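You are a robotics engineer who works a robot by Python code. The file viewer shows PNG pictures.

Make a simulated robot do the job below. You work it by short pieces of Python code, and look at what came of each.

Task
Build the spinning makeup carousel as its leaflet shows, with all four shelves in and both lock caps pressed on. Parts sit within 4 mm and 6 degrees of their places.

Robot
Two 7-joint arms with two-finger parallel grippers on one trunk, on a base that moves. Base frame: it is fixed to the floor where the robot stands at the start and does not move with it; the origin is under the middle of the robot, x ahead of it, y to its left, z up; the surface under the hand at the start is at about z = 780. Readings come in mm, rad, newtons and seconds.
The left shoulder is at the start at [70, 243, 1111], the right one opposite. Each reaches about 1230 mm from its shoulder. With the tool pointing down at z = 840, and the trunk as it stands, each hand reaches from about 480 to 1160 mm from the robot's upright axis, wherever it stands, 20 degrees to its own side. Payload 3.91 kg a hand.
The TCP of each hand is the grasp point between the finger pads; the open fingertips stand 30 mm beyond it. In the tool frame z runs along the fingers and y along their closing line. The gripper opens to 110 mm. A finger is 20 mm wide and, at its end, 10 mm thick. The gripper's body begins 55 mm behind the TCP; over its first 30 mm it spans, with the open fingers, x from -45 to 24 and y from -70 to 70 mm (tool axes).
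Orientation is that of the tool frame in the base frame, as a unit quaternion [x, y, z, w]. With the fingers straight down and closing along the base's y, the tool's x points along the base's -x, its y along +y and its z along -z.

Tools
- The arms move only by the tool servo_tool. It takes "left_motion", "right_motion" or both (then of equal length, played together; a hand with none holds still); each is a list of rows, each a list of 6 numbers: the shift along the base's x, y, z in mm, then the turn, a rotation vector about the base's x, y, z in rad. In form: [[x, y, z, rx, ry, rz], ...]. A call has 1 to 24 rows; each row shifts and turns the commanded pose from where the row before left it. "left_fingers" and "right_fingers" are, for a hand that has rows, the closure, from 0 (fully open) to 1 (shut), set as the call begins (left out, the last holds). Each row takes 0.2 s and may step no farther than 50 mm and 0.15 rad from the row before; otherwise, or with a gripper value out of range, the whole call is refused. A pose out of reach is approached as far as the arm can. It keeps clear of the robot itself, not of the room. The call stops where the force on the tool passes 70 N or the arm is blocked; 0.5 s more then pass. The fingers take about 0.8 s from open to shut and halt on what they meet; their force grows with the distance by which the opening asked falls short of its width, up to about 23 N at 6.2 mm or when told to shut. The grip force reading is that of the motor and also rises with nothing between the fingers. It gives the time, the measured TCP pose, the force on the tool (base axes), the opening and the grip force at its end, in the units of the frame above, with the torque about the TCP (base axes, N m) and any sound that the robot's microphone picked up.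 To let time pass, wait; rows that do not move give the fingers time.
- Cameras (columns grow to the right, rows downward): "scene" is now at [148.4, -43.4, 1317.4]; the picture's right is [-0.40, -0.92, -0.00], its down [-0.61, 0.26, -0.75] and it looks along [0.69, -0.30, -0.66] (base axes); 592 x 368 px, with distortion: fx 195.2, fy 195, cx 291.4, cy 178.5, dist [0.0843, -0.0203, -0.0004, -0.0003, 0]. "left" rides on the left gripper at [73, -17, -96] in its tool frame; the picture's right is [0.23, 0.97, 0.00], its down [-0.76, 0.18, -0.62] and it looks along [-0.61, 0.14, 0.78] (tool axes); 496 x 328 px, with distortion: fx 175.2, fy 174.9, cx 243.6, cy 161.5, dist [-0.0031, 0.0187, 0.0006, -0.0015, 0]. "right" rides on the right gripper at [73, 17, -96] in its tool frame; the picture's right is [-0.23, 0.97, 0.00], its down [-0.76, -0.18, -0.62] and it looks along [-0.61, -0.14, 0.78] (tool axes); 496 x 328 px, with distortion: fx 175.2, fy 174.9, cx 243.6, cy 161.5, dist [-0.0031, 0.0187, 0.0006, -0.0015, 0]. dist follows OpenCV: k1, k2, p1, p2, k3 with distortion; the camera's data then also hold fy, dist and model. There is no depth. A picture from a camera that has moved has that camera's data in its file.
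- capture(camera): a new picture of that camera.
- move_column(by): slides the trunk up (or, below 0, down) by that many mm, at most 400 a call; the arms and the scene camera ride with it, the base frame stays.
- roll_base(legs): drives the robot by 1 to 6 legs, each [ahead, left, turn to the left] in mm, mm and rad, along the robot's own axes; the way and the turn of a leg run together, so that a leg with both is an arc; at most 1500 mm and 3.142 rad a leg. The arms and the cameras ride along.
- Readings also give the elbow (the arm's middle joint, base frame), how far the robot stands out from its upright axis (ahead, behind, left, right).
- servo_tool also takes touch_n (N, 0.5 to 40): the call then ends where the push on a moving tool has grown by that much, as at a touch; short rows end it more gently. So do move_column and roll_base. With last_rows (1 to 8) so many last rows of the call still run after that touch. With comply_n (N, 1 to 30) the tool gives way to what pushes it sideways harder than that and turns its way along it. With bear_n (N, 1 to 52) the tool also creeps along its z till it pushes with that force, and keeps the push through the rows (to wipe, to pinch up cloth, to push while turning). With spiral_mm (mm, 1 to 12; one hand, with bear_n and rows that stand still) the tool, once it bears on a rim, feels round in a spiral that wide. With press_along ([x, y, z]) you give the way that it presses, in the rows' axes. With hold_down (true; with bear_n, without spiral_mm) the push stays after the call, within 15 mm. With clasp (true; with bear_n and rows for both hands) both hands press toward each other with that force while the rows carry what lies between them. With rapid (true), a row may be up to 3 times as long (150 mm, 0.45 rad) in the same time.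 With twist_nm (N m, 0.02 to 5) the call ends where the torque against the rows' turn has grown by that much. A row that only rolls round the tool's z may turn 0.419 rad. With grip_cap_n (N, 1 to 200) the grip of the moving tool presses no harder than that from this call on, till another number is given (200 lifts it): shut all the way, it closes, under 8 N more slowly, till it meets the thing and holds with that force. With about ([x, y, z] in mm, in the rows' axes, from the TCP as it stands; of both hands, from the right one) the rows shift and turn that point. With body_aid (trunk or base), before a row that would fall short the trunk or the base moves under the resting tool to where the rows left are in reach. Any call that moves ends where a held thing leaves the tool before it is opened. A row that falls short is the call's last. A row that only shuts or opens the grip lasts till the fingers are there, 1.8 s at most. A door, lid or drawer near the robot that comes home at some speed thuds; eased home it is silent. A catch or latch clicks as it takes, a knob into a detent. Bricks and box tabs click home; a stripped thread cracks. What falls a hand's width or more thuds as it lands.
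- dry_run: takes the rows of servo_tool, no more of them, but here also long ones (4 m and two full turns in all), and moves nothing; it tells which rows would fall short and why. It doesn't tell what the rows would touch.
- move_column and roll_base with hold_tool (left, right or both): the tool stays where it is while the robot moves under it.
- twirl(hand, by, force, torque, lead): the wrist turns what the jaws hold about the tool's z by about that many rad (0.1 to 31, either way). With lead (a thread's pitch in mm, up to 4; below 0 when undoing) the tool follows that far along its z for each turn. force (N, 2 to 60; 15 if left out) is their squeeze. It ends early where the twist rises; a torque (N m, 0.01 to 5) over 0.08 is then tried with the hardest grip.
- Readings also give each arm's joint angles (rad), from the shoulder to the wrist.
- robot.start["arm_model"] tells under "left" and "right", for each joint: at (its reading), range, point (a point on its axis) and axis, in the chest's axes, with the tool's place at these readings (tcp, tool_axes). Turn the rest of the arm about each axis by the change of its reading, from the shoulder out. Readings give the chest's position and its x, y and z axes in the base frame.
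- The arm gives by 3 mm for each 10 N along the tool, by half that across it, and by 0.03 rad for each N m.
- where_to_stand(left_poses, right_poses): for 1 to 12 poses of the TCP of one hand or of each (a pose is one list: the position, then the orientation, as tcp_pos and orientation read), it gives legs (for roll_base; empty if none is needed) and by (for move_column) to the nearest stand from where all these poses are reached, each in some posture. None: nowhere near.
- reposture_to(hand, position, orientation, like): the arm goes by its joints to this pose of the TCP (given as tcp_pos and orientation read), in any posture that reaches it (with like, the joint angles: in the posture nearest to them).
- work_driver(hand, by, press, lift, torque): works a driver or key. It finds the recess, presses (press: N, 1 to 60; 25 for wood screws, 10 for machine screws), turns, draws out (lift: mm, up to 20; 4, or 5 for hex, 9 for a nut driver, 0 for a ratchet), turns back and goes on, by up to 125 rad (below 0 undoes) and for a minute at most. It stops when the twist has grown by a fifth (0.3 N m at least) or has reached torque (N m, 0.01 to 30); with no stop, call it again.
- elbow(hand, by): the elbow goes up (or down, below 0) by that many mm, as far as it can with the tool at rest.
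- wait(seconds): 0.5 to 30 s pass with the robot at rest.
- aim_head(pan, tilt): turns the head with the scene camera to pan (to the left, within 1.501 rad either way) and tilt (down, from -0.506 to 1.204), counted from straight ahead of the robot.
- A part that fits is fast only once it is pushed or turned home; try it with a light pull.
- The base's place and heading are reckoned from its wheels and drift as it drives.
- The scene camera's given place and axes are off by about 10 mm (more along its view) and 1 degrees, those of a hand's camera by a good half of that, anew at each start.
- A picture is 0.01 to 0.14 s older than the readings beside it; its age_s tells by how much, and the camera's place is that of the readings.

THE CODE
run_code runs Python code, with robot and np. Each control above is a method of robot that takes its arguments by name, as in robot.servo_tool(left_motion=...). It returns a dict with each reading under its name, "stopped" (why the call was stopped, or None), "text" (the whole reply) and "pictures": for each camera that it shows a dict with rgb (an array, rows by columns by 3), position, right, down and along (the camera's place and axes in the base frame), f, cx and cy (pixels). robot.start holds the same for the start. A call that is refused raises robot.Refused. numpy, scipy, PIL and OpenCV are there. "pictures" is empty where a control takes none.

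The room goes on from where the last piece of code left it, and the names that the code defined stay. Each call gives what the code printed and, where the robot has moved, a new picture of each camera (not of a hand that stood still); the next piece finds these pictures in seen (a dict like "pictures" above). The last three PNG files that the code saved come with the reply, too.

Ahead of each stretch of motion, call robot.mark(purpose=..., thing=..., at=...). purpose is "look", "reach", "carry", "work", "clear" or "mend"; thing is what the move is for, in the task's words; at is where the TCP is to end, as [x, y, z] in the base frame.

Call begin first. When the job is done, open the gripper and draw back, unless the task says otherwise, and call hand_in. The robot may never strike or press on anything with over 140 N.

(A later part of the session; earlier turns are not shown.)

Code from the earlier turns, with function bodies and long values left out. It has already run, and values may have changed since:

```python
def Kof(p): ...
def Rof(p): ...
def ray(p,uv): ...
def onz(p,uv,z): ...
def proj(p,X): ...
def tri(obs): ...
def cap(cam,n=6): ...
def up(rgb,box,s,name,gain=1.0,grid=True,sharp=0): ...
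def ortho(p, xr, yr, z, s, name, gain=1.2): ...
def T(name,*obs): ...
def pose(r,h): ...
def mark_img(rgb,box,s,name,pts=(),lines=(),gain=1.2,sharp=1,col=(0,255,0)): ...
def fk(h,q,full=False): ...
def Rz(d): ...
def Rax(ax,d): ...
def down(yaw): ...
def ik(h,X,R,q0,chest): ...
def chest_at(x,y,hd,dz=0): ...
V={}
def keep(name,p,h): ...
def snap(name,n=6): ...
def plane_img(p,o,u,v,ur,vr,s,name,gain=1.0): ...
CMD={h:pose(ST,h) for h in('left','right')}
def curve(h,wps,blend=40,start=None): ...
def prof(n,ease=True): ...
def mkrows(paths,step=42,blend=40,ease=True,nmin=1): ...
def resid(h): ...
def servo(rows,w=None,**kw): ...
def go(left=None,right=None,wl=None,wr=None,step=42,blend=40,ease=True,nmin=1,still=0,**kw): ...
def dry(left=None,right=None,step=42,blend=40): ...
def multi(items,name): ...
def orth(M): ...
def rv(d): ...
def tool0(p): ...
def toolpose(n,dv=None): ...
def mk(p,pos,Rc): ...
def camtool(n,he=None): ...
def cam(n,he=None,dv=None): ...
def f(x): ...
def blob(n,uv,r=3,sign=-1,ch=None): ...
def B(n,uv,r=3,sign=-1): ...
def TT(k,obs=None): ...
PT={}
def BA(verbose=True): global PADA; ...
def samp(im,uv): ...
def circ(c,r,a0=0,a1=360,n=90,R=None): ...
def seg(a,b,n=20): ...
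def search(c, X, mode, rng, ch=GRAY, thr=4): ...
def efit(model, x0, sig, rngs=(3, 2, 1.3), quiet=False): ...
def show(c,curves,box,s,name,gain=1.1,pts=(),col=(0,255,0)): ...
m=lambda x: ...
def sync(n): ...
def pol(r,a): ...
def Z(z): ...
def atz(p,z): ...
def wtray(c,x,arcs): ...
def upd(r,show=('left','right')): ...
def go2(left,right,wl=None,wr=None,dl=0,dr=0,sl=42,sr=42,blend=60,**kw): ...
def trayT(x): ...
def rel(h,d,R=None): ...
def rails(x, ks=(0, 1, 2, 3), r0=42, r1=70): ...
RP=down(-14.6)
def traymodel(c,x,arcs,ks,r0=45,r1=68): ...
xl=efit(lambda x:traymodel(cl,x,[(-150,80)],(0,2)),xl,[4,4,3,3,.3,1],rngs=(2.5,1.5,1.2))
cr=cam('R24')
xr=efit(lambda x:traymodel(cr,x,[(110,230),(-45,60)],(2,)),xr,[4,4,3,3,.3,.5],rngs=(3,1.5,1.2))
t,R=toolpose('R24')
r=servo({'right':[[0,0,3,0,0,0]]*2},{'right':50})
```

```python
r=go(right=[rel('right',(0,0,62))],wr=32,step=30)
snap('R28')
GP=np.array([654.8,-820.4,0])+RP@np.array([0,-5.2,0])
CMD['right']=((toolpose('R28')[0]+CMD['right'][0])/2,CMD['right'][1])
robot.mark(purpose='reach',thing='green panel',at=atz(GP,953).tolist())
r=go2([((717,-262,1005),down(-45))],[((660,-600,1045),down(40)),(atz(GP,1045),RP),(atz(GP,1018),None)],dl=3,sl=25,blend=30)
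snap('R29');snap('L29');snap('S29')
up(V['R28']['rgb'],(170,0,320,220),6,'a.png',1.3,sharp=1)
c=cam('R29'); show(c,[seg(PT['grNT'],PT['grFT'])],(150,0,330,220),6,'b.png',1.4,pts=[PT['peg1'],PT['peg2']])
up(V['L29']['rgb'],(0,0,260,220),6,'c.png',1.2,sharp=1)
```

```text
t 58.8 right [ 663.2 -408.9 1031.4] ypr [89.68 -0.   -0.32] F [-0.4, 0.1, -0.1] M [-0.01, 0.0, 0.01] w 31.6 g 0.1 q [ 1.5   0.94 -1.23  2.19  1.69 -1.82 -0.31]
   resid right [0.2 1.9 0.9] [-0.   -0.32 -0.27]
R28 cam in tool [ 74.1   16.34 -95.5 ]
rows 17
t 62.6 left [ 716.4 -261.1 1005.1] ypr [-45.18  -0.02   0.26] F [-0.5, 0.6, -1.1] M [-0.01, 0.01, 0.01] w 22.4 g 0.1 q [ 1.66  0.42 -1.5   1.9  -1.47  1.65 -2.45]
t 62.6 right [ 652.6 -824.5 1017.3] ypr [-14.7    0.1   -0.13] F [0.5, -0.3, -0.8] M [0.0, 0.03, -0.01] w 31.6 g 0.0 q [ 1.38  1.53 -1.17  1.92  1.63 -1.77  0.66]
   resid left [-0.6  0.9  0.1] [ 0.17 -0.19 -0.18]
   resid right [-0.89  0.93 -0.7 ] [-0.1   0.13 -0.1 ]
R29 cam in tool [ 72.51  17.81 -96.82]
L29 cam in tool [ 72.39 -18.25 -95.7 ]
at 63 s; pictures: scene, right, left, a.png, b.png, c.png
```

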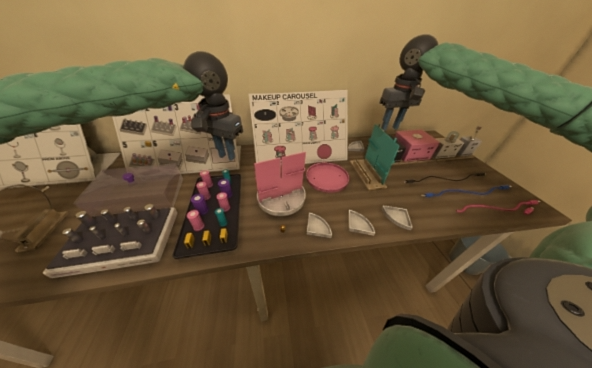

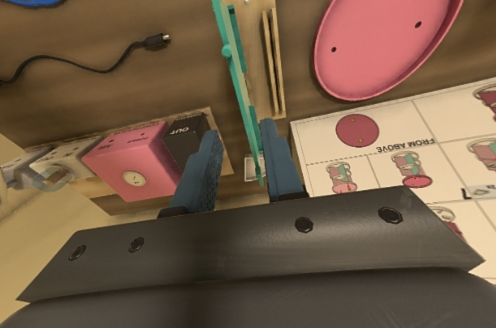

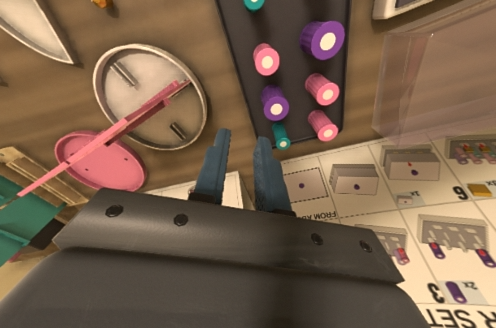

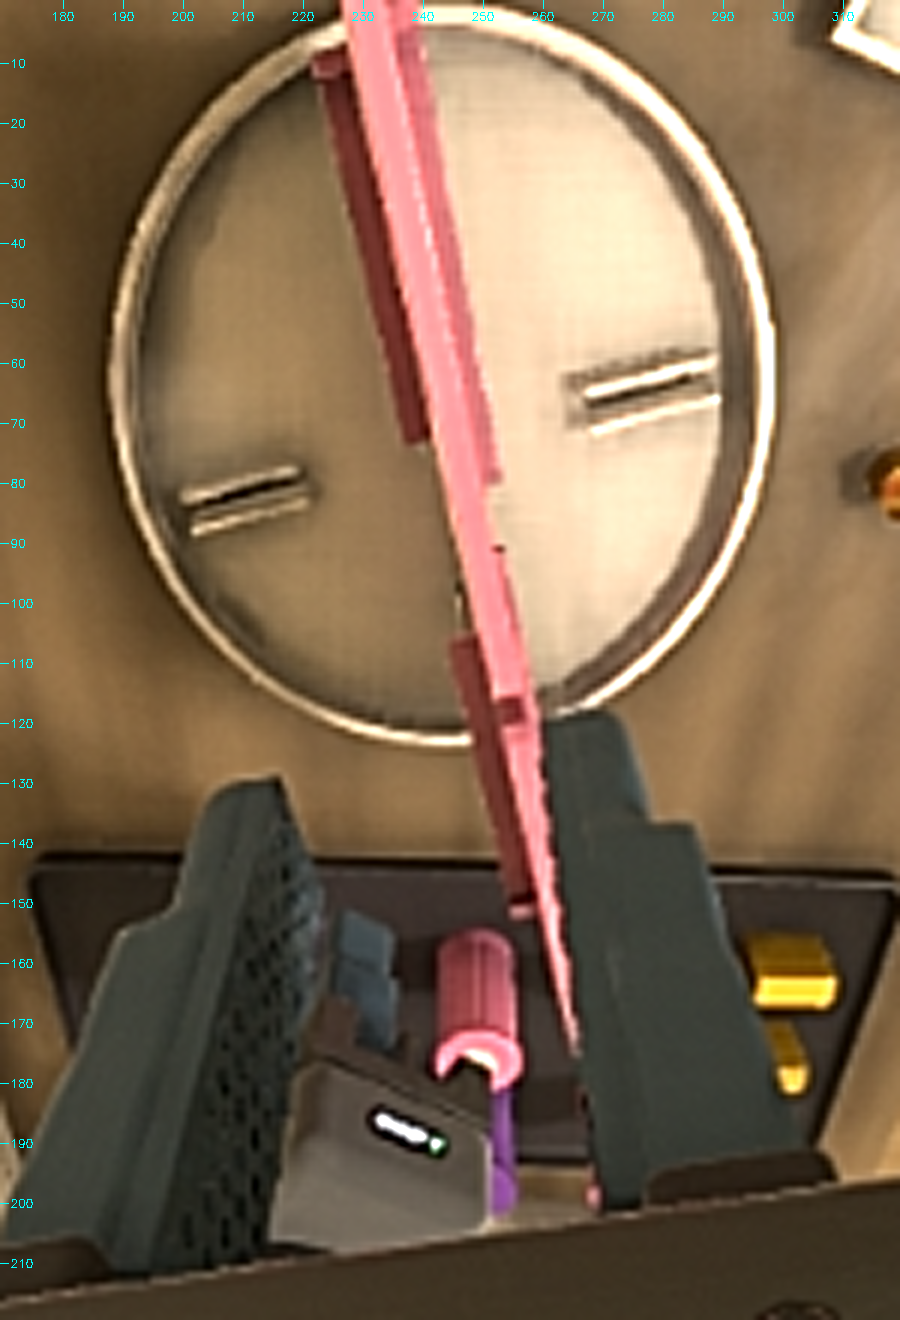

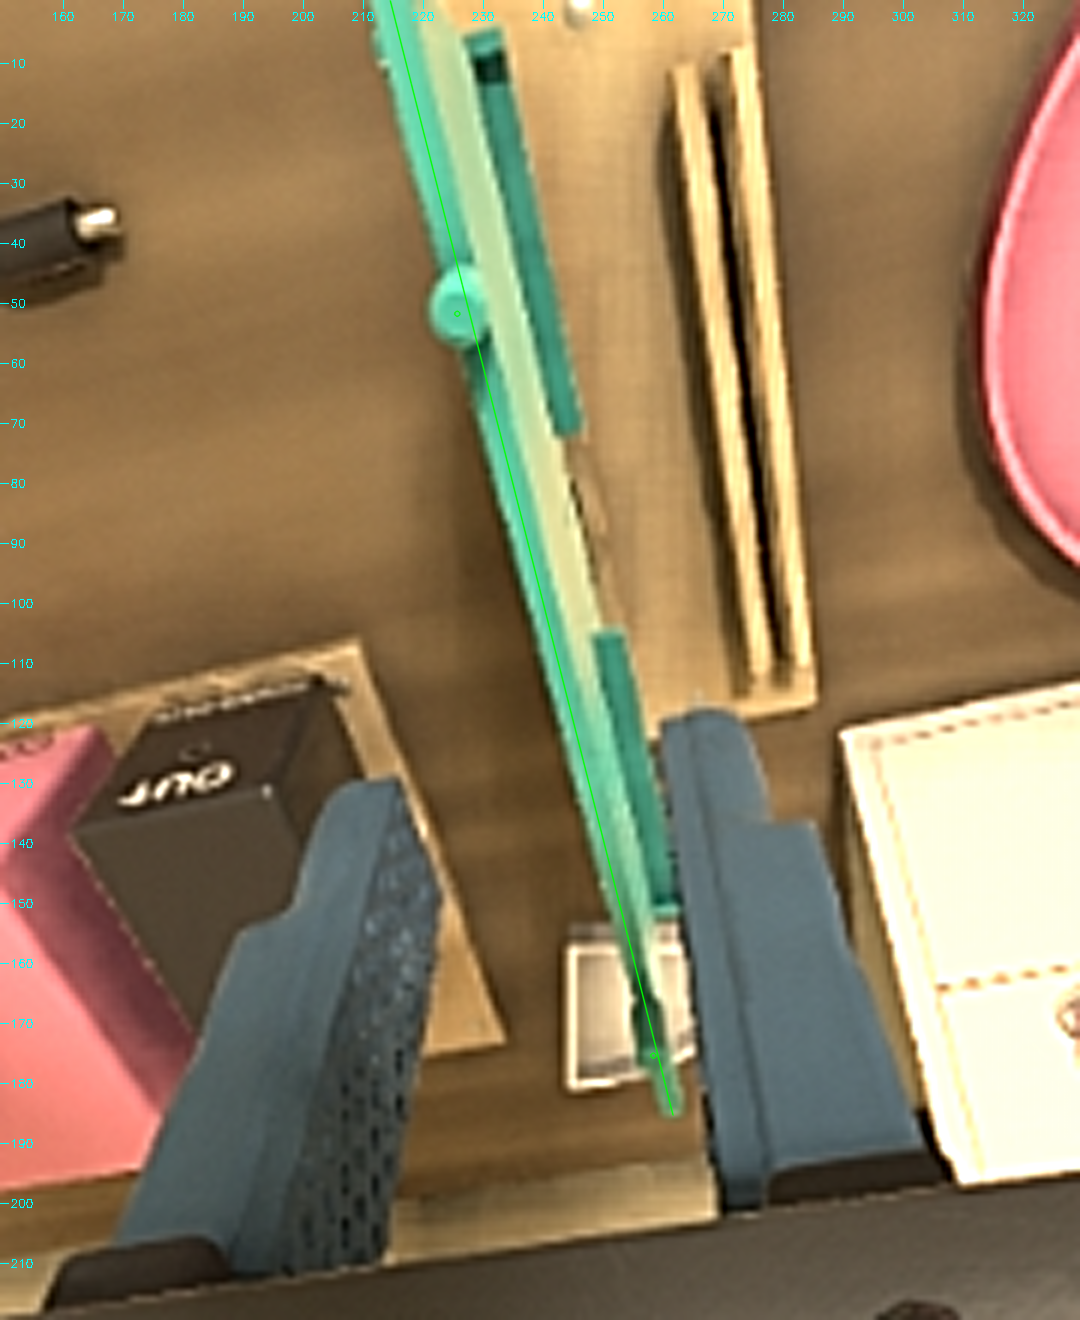

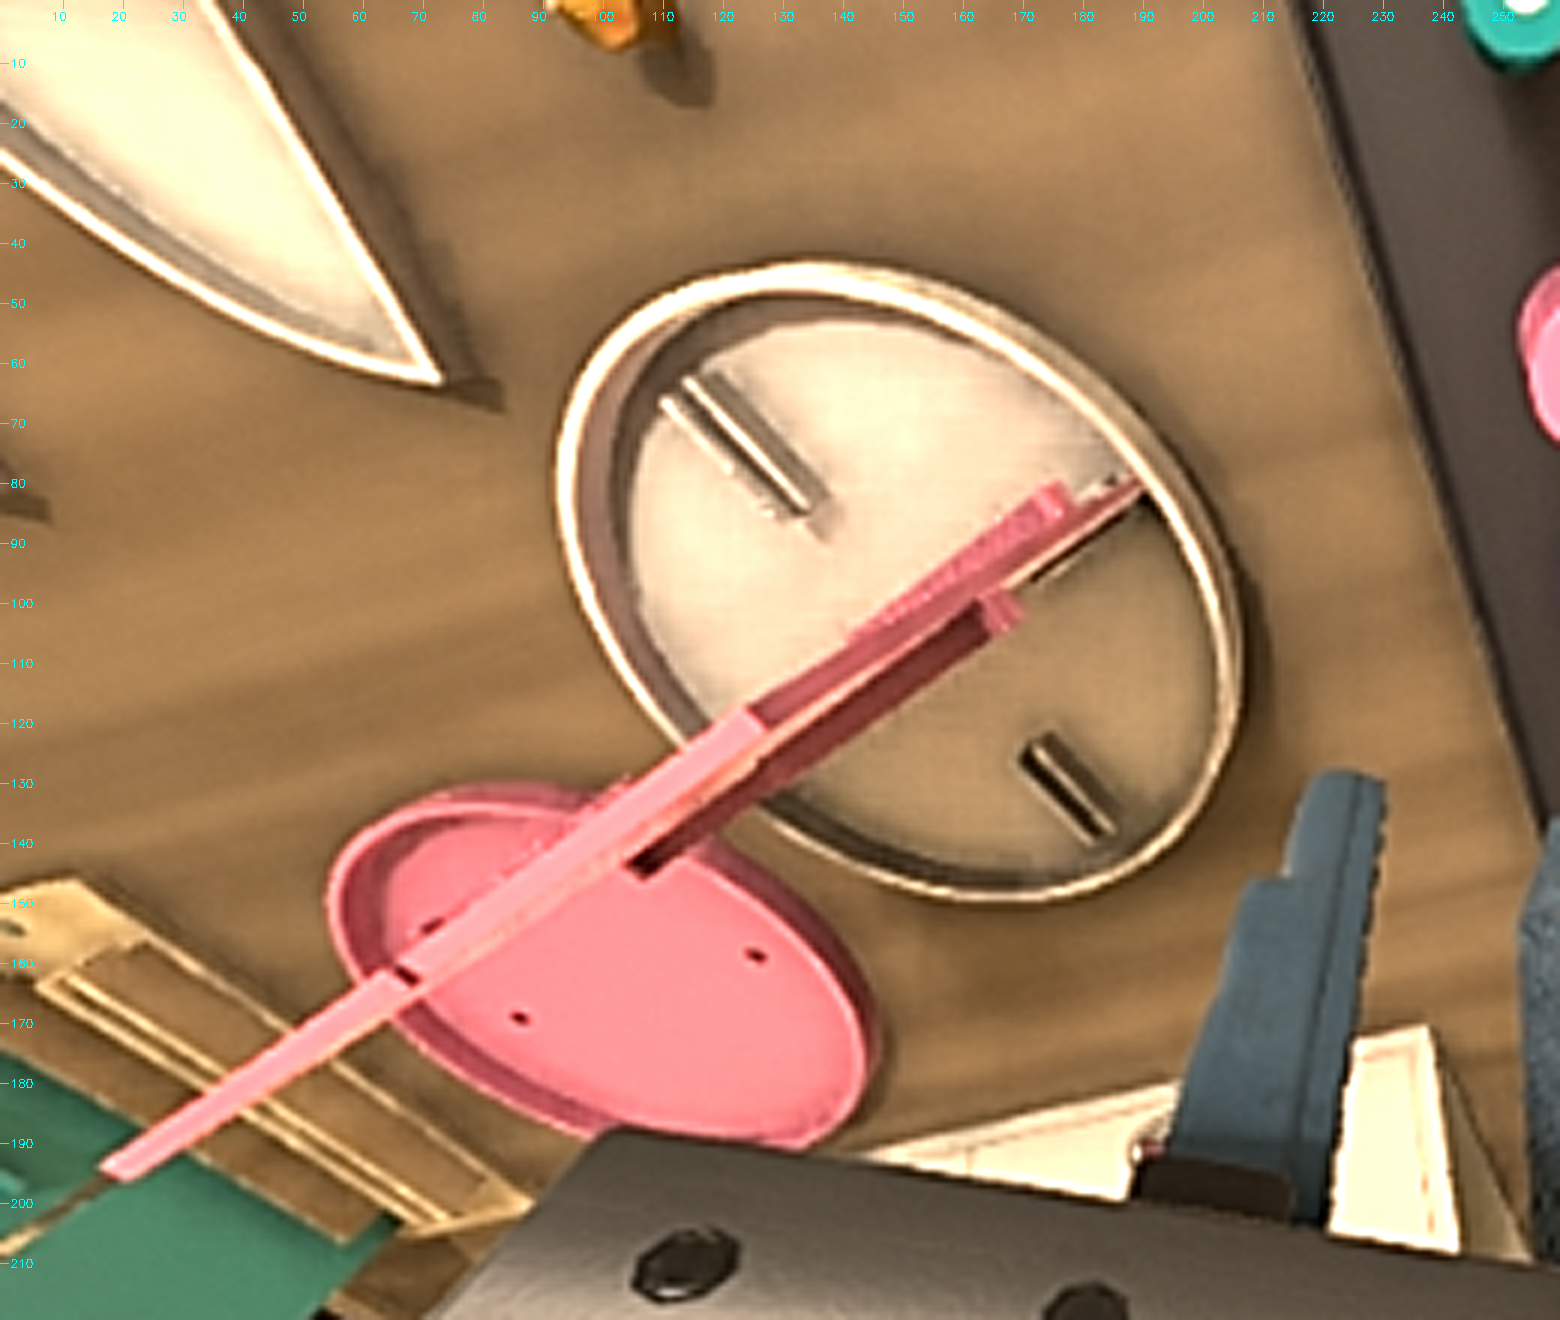

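```python
cr,cl=cam('R28'),cam('L29')
xr=efit(lambda x:traymodel(cr,x,[(110,240),(-65,70)],(0,2)),xr,[4,4,3,3,.3,.5],rngs=(3,1.5,1.2))
xl=efit(lambda x:traymodel(cl,x,[(-75,70),(130,255)],(0,2)),xl,[4,4,3,3,.3,.5],rngs=(3,1.5,1.2))
print('R slot',onz(cr,[(254,115.6),(255,120.2)],975)-xr[:3]); print('L slot',onz(cl,[(66.8,161.7),(125,118.5),(18.3,195.5)],975)-xl[:3])
cl2=mk(cl,cl['position']+xr[:3]-xl[:3],Rof(cl)); X,e=tri([(cr,(254.5,117.9)),(cl2,(66.8,161.7))]); print(X,X-xr[:3],e)
c=cam('R29'); pg=onz(c,[(225.6,51),(258.3,175.3)],977.3); print(pg,pg.mean(0),toolpose('R29')[0])
sync('R29')
g=atz(pg.mean(0)+RP@np.array([0,-5.6,0]),953)
r=go(right=[(g,RP)],step=22)
r=servo({'right':[[0]*6]},{'right':0})
snap('R30')
```

```text
fit [ 663.25 -410.62  809.26   -0.19    4.45   -1.63] sd [0.06 0.07 0.18 0.07 0.06 0.37] n 156 of 156 mad 0.09
fit [ 663.64 -410.59  809.95   -0.66    4.84    0.18] sd [0.07 0.18 0.2  0.1  0.1  0.21] n 155 of 156 mad 0.09
R slot [[-11.65  -0.25 165.74]
 [-11.65   4.2  165.74]]
L slot [[-12.9    2.84 165.05]
 [-12.6   84.04 165.05]
 [-13.31 -83.39 165.05]]
[ 651.   -408.22  974.05] [-12.25   2.4  164.79] [array([ 0.7, -0.2]), array([0.8, 0.5])]
[[ 601.12 -806.73  977.3 ]
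 [ 707.16 -833.62  977.3 ]] [ 654.14 -820.18  977.3 ] [ 652.94 -824.24 1017.73]
t 63.8 right [ 652.5 -825.8  952.8] ypr [-14.7    0.1   -0.13] F [-0.4, 0.1, 1.0] M [-0.01, 0.01, -0.03] w 31.6 g 0.0 q [ 1.29  1.54 -1.21  1.94  1.59 -1.65  0.65]
   resid right [-0.23 -0.21 -0.2 ] [-0.1   0.13 -0.1 ]
{'left_mean force': [-0.05, 0.01, -0.31], 'right_mean force': [0.08, 0.3, 0.26]}
t 64.6 right [ 652.5 -826.2  952.9] ypr [-14.7    0.36   0.07] F [-0.5, 0.6, -1.4] M [0.09, 0.01, 0.01] w 3.9 g 22.9 q [ 1.29  1.54 -1.21  1.94  1.59 -1.65  0.65]
   resid right [-0.23 -0.61 -0.1 ] [ 0.16  0.33 -0.1 ]
R30 cam in tool [ 71.95  16.75 -95.44]
at 65 s; pictures: scene, right
```

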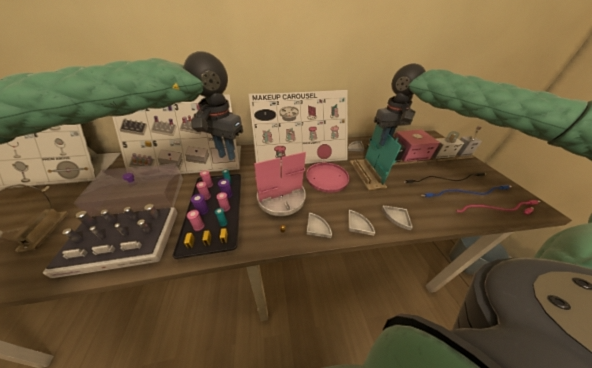

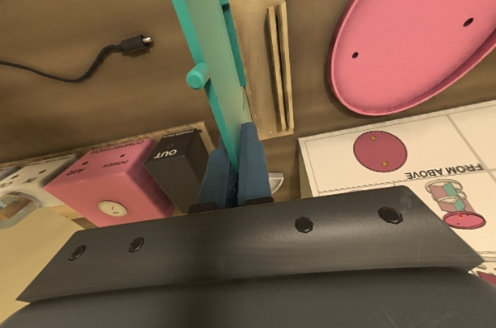

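```python
SL=np.array([651.2,-408.4,0]); RG=down(-0.3); p=CMD['right'][0]
path=[(atz(p,1030),RP),((651,-560,1162),RG),(atz(SL,1162),None),(atz(SL,1151),None)]
dry(right=path,blend=40)
robot.mark(purpose='carry',thing='green panel',at=[663.3,-410.6,964])
r=go(right=[(atz(p,975),None)],step=12,touch_n=15,ease=False)
if not r['stopped']: r=go(right=path,blend=40,step=38)
snap('R31');snap('L31');snap('S31')
up(V['L31']['rgb'],(20,110,140,220),12,'a.png',1.3,sharp=1)
up(V['R31']['rgb'],(170,0,320,150),8,'b.png',1.3,sharp=1)
```

```text
every row is in reach
t 65.9 right [ 652.8 -826.9  975.5] ypr [-14.82   0.31  -0.27] F [-0.7, 0.1, -1.1] M [-0.02, -0.04, -0.02] w 3.9 g 23.1 q [ 1.31  1.54 -1.18  1.93  1.6  -1.69  0.65]
   resid right [ 0.07 -1.31  0.5 ] [-0.18  0.37 -0.22]
t 69.2 right [ 651.5 -408.9 1151.7] ypr [-0.46  0.23 -0.12] F [-0.5, -0.4, -1.4] M [-0.02, -0.02, 0.04] w 3.9 g 23.0 q [ 1.83  0.93 -1.37  2.12  1.92 -1.83  1.26]
   resid right [ 0.3 -0.5  0.7] [-0.11  0.23 -0.16]
R31 cam in tool [ 71.82  16.53 -96.15]
L31 cam in tool [ 72.19 -16.81 -94.97]
at 69 s; pictures: scene, right, a.png, b.png
```

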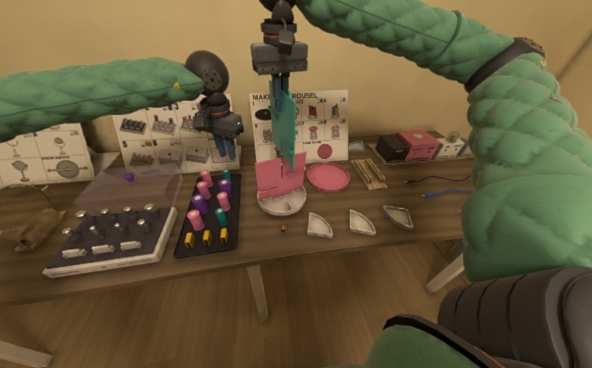

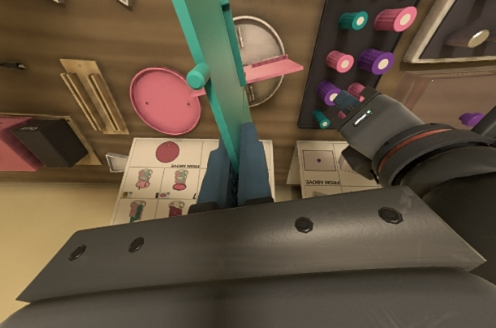

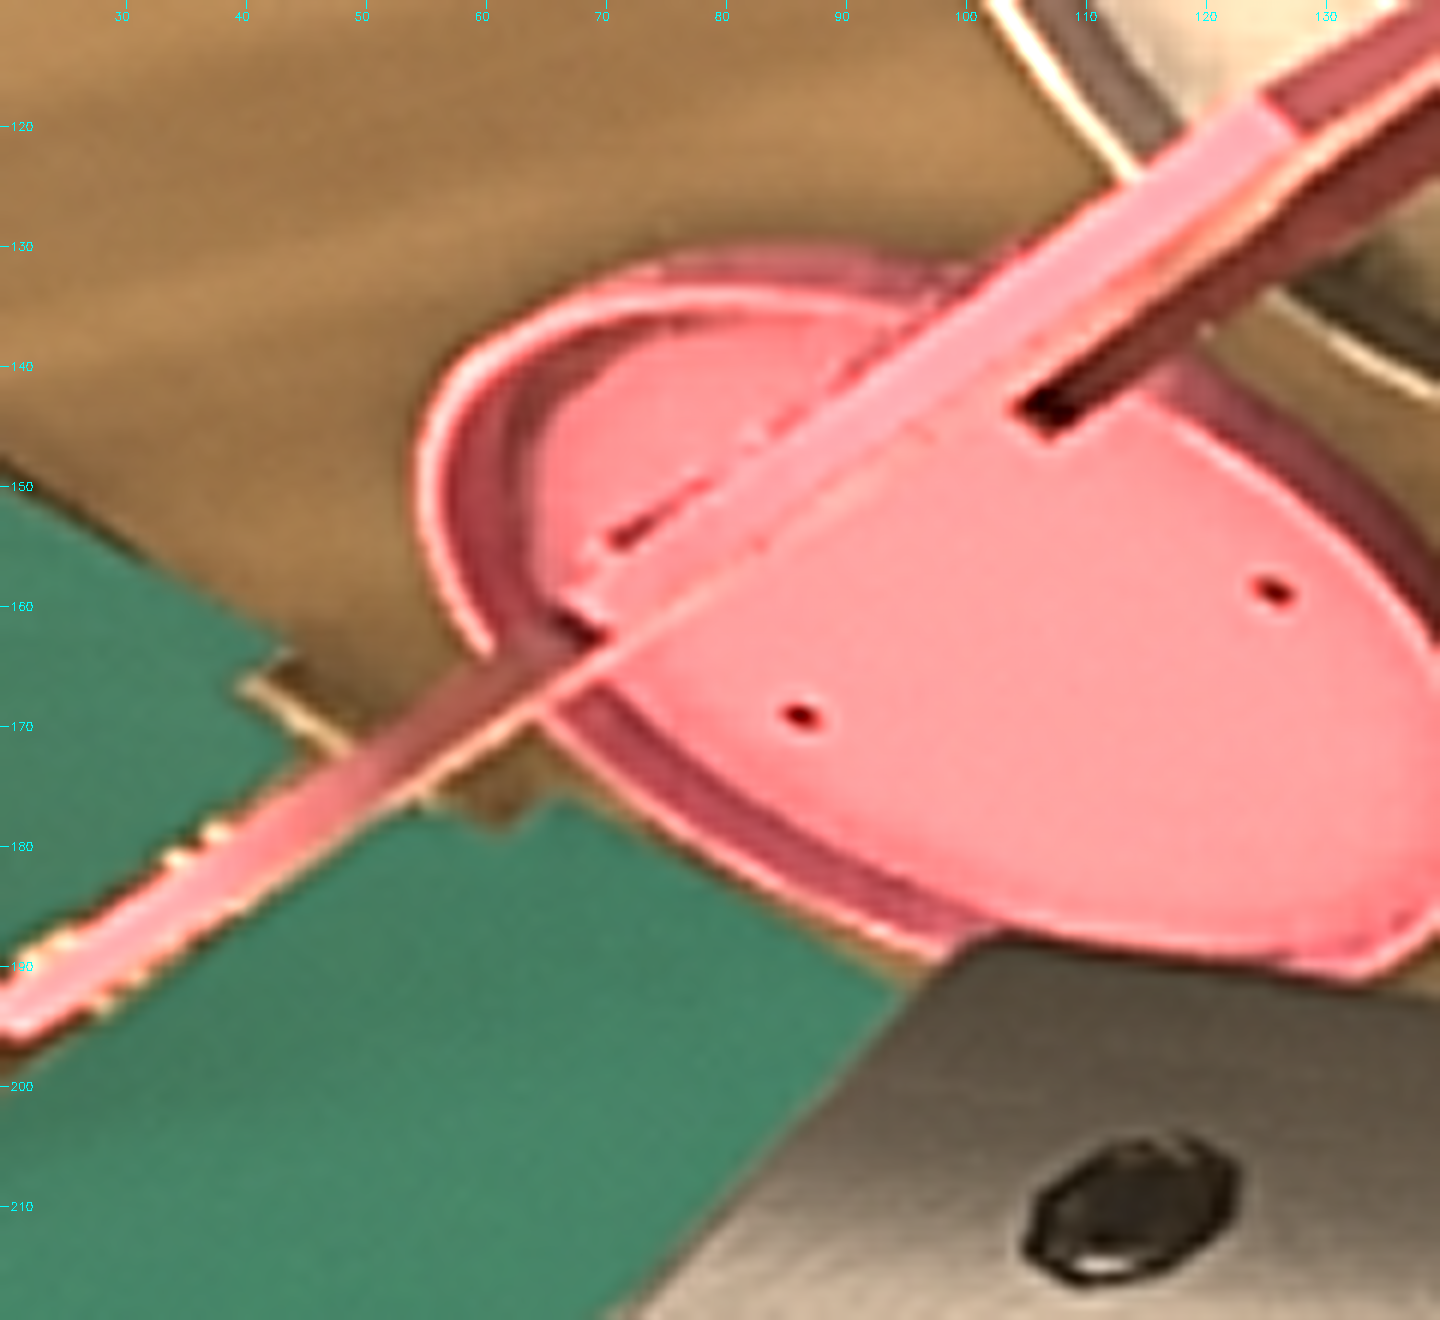

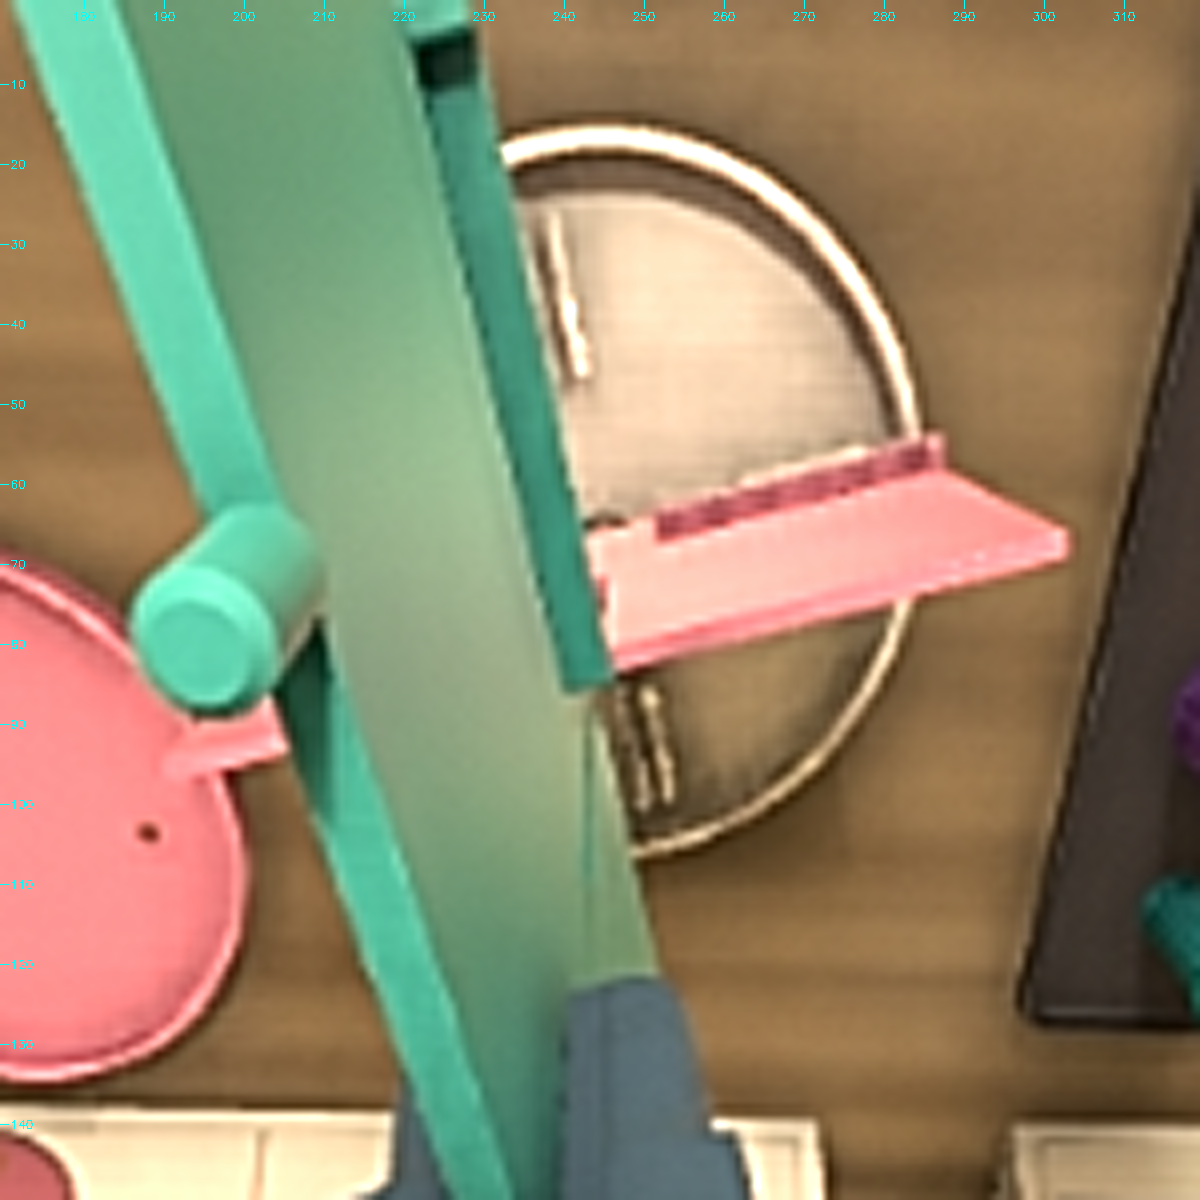

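```python
cl=cam('L31'); cr=cam('R31')
pk=onz(cl,[(67.3,161.5),(126,118.5),(19,195.5)],975.3); print(pk)
yf=pk[0][1]+2
plane_img(cl,(0,yf,0),(1,0,0),(0,0,1),(620,685),(965,1020),16,'a.png',1.3)
t,R=toolpose('R31'); ct=camtool('R31'); zt=t[2]-975.3
print(zt,onz(ct,[(303,67.2),(189.8,95.3),(245.5,80)],zt))
plane_img(ct,(0,0,zt),(0,1,0),(1,0,0),(-100,100),(-30,30),9,'b.png',1.2)
print('peg',onz(ct,[(194.3,81.7)],-24.5))
up(V['S20']['rgb'],(250,175,310,220),20,'c.png',1.5,sharp=2)
```

```text
[[ 651.33 -405.82  975.3 ]
 [ 651.92 -325.27  975.3 ]
 [ 651.16 -491.25  975.3 ]]
176.50407409422473 [[  0.93  84.55 176.5 ]
 [  0.73 -80.11 176.5 ]
 [  2.82   5.31 176.5 ]]
peg [[ 54.18  -1.73 -24.5 ]]
at 69 s; pictures: a.png, b.png, c.png
```

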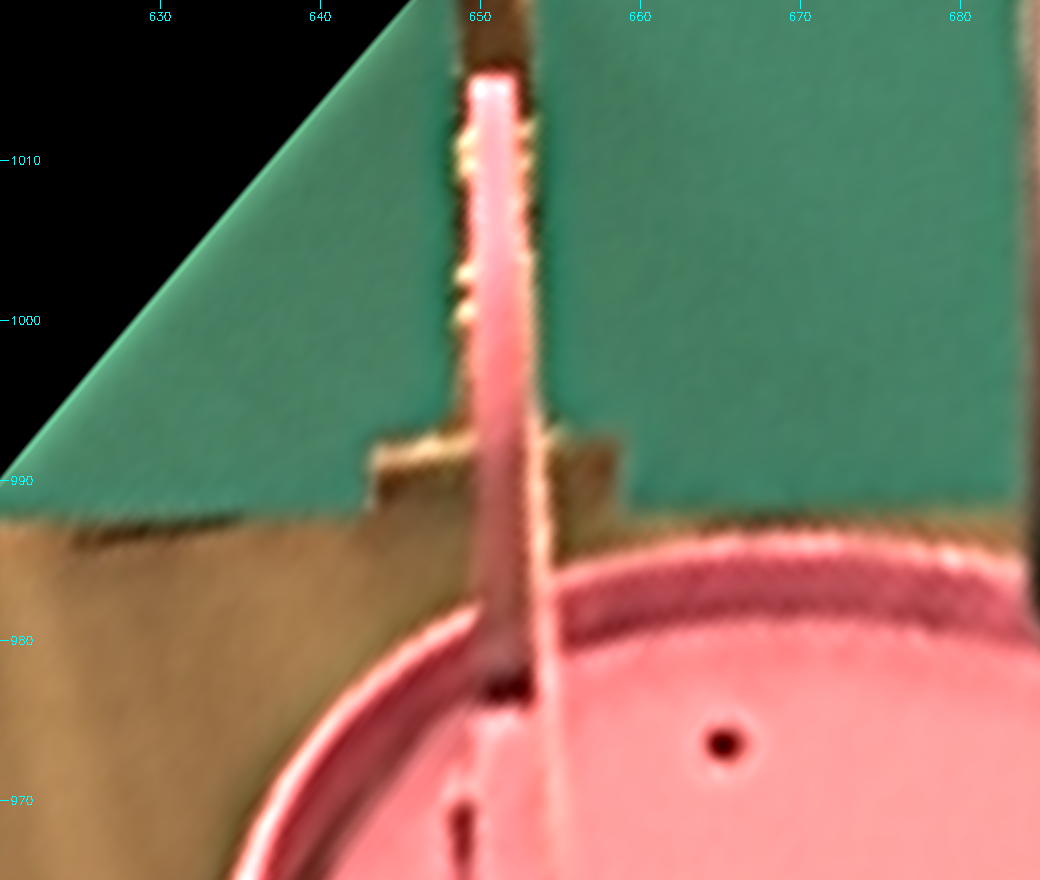

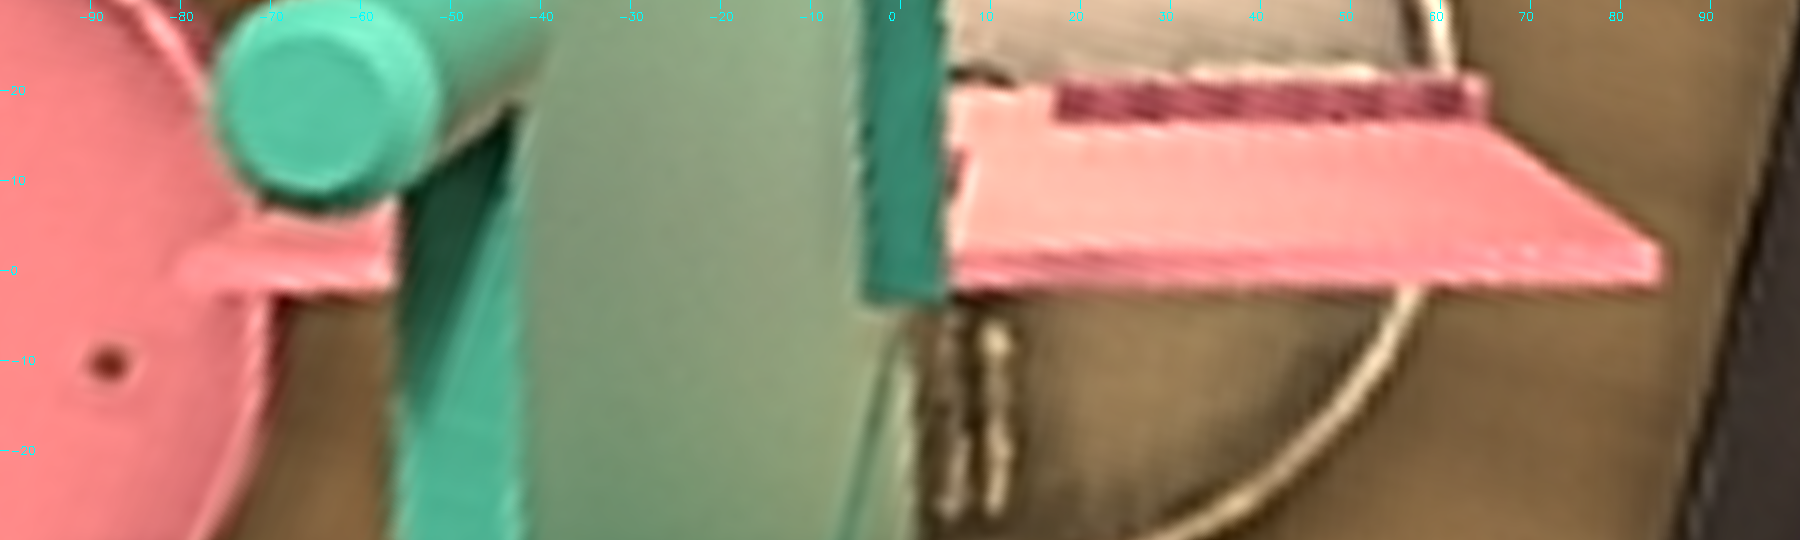

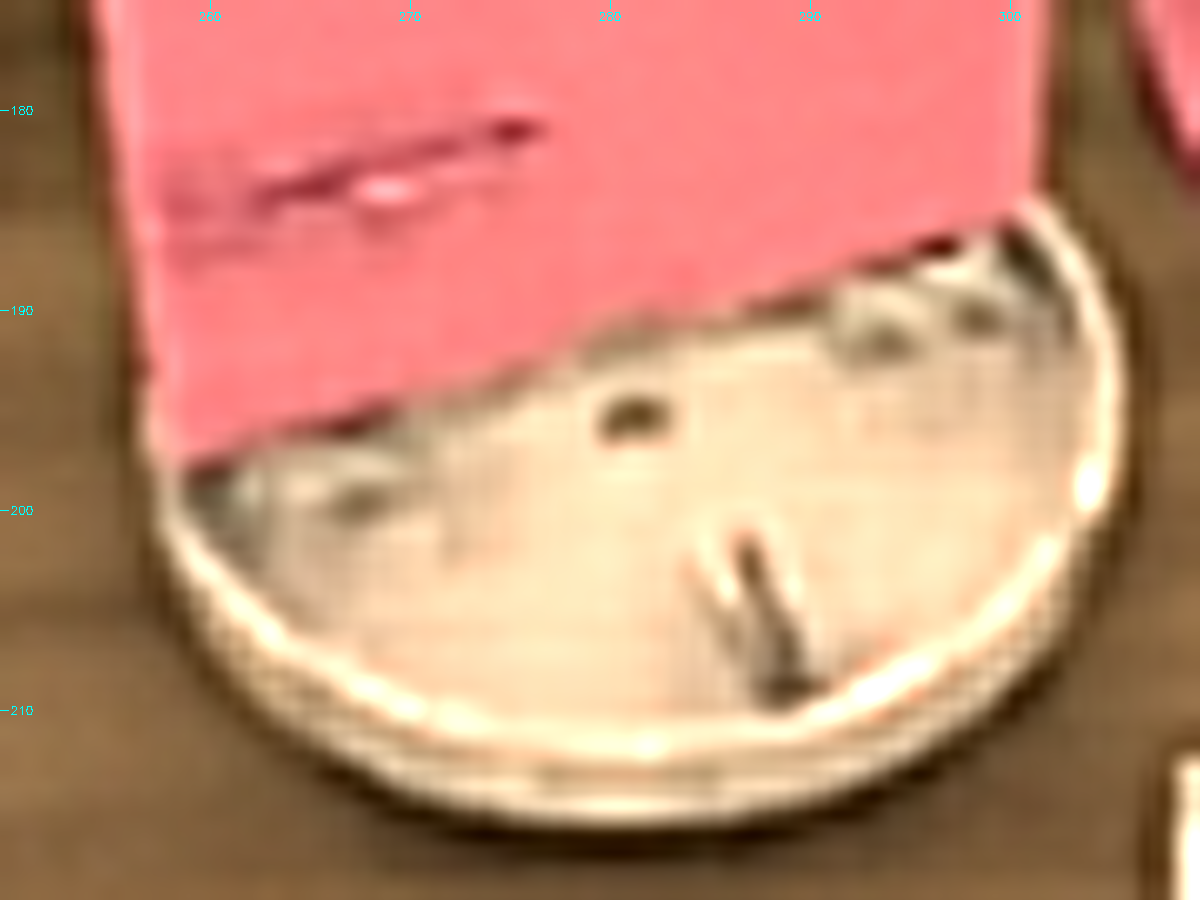

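```python
r=go(right=[rel('right',(.4,2.4,-11.5))],step=6)
snap('R32');snap('L32')
def greenview(k,zr=(960,1010)):
    cl=cam('L%d'%k); ct=camtool('R%d'%k); t,R=toolpose('R%d'%k)
    plane_img(cl,(0,-405.8,0),(1,0,0),(0,0,1),(625,690),zr,14,'a.png',1.3)
    plane_img(ct,(0,0,t[2]-975.3),(0,1,0),(1,0,0),(-100,100),(-30,30),9,'b.png',1.2)
greenview(32)
```

```text
t 69.9 right [ 653.3 -407.4 1139.7] ypr [-0.46  0.34 -0.12] F [-0.6, -0.8, -1.8] M [0.0, 0.01, 0.0] w 3.9 g 23.0 q [ 1.82  0.93 -1.37  2.13  1.91 -1.82  1.26]
   resid right [ 1.7 -1.4  0.2] [-0.11  0.34 -0.16]
R32 cam in tool [ 72.31  15.93 -96.1 ]
L32 cam in tool [ 72.11 -16.98 -95.  ]
at 70 s; pictures: scene, right, a.png, b.png
```

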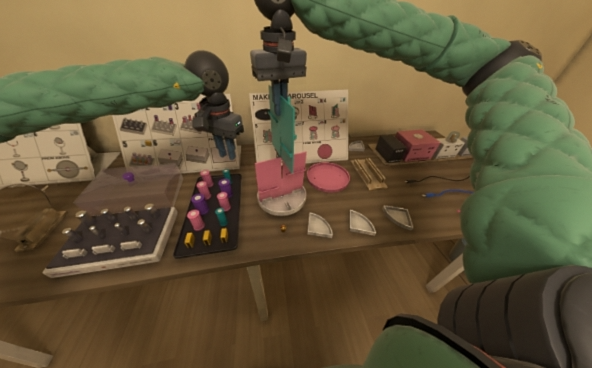

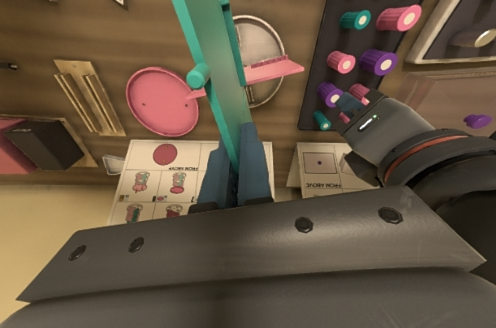

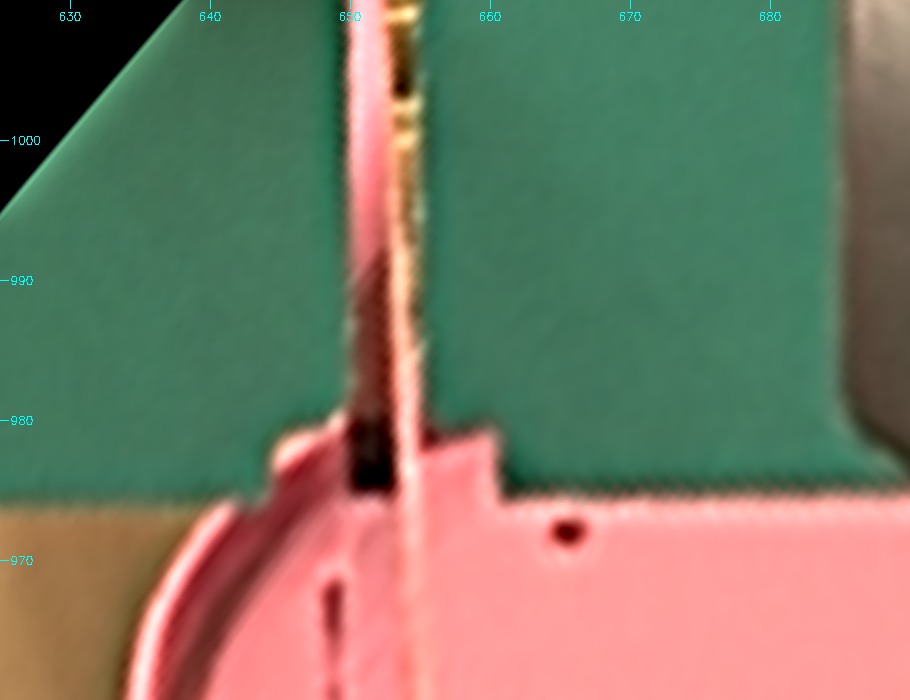

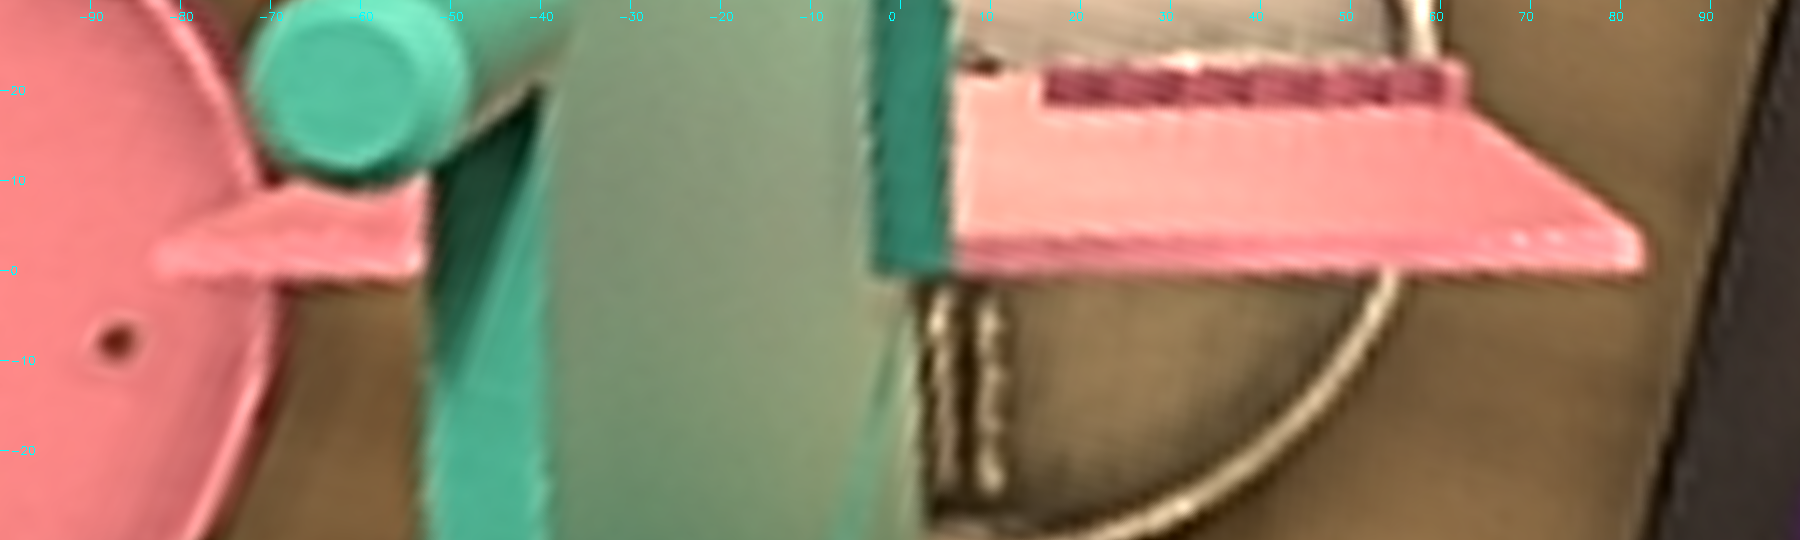

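```python
robot.mark(purpose='work',thing='green panel',at=[663.3,-410,964])
r=servo({'right':[[-1.2,0,-1.5,0,0,0]]+[[0,0,-3,0,0,0]]*3},touch_n=7)
snap('R33');snap('L33'); greenview(33)
```

```text
t 71.1 right [ 652.6 -407.1 1129.6] ypr [-0.46  0.34 -0.12] F [0.4, 0.1, -2.5] M [-0.01, -0.01, 0.0] w 3.9 g 22.9 q [ 1.81  0.94 -1.39  2.14  1.9  -1.8   1.26]
   resid right [ 2.2 -1.1  0.6] [-0.11  0.34 -0.16]
R33 cam in tool [ 72.61  16.73 -94.6 ]
L33 cam in tool [ 72.18 -16.91 -95.  ]
at 71 s; pictures: scene, right, a.png, b.png
```

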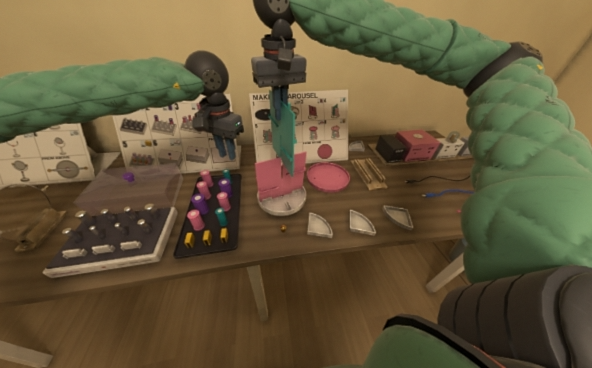

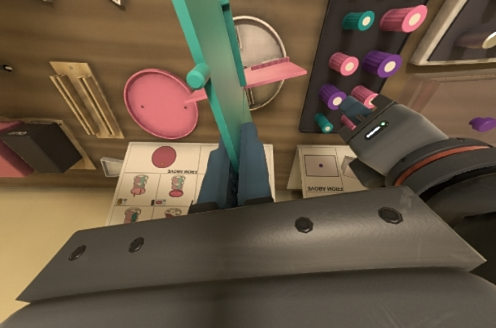

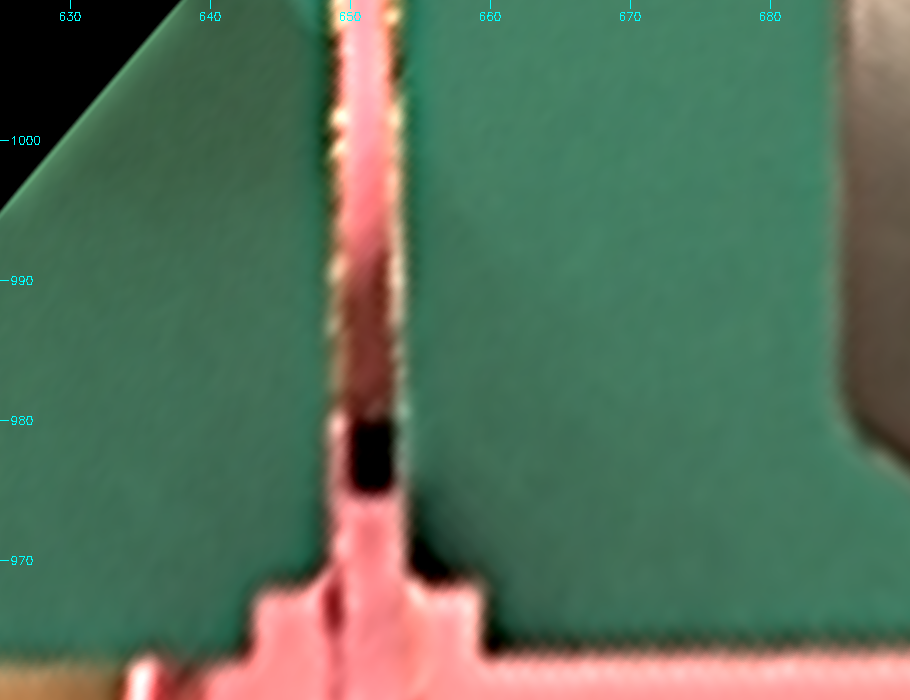

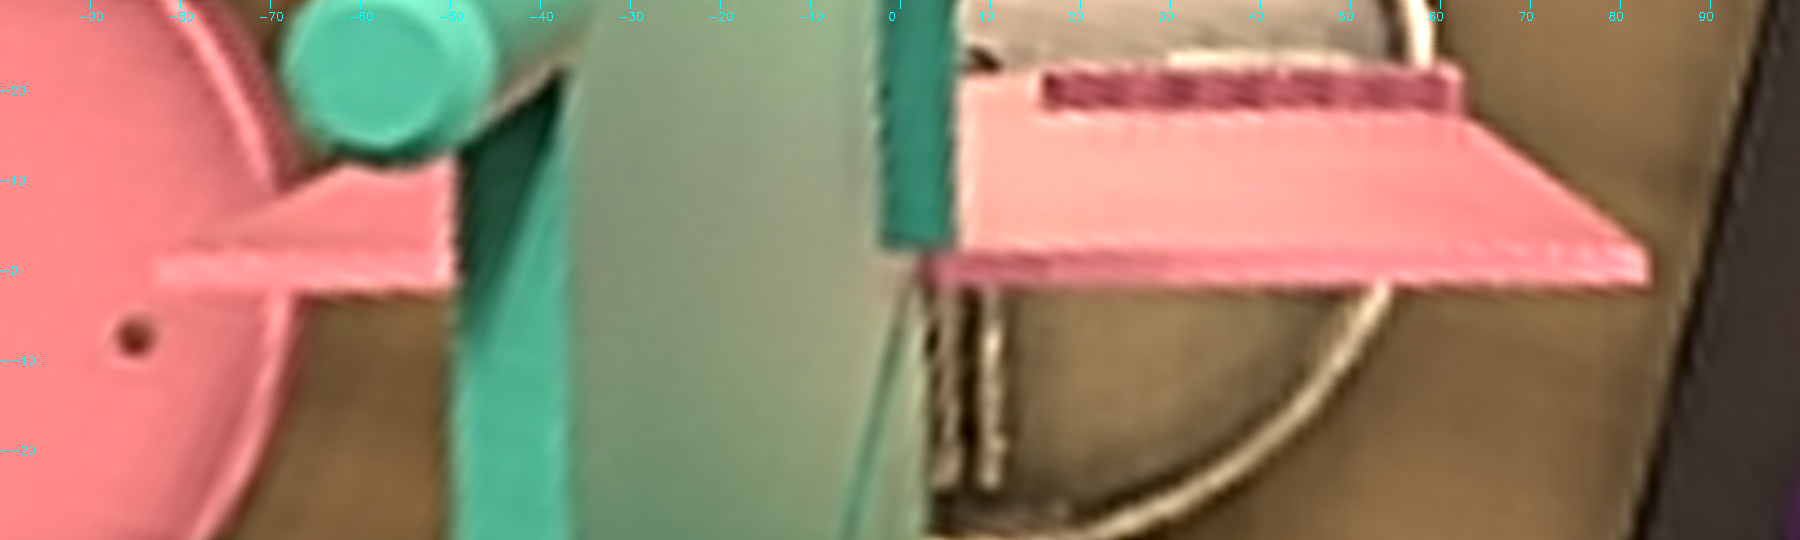

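```python
r=servo({'right':[[4.2,0,-1,0,0,0]]*3+[[0,0,-5,0,0,0]]*13},touch_n=9)
snap('R34');snap('L34'); greenview(34,(880,990))
cr=cam('R34')
xr=efit(lambda x:traymodel(cr,x,[(8,55),(110,172),(-150,-110)],()),xr,[4,4,1,.1,.1,.1],rngs=(3,1.5,1.2))
t,R=toolpose('R34'); print('tray in right tool',R.T@(xr[:3]-t))
```

```text
t 74.7 right [ 663.9 -406.  1062.6] ypr [0.   0.23 0.  ] F [-0.7, -1.1, -1.4] M [-0.1, -0.03, 0.01] w 3.9 g 22.5 q [ 1.74  0.95 -1.44  2.17  1.79 -1.73  1.24]
   resid right [0.9 0.  1.6] [0.   0.23 0.3 ]
R34 cam in tool [ 71.88  15.2  -94.61]
L34 cam in tool [ 72.11 -16.98 -95.  ]
fit [ 662.78 -409.06  810.19   -0.19    4.45   -1.63] sd [0.07 0.09 0.27 0.1  0.1  0.1 ] n 105 of 150 mad 0.11
tray in right tool [  1.38  -2.03 251.81]
at 75 s; pictures: scene, right, a.png, b.png
```

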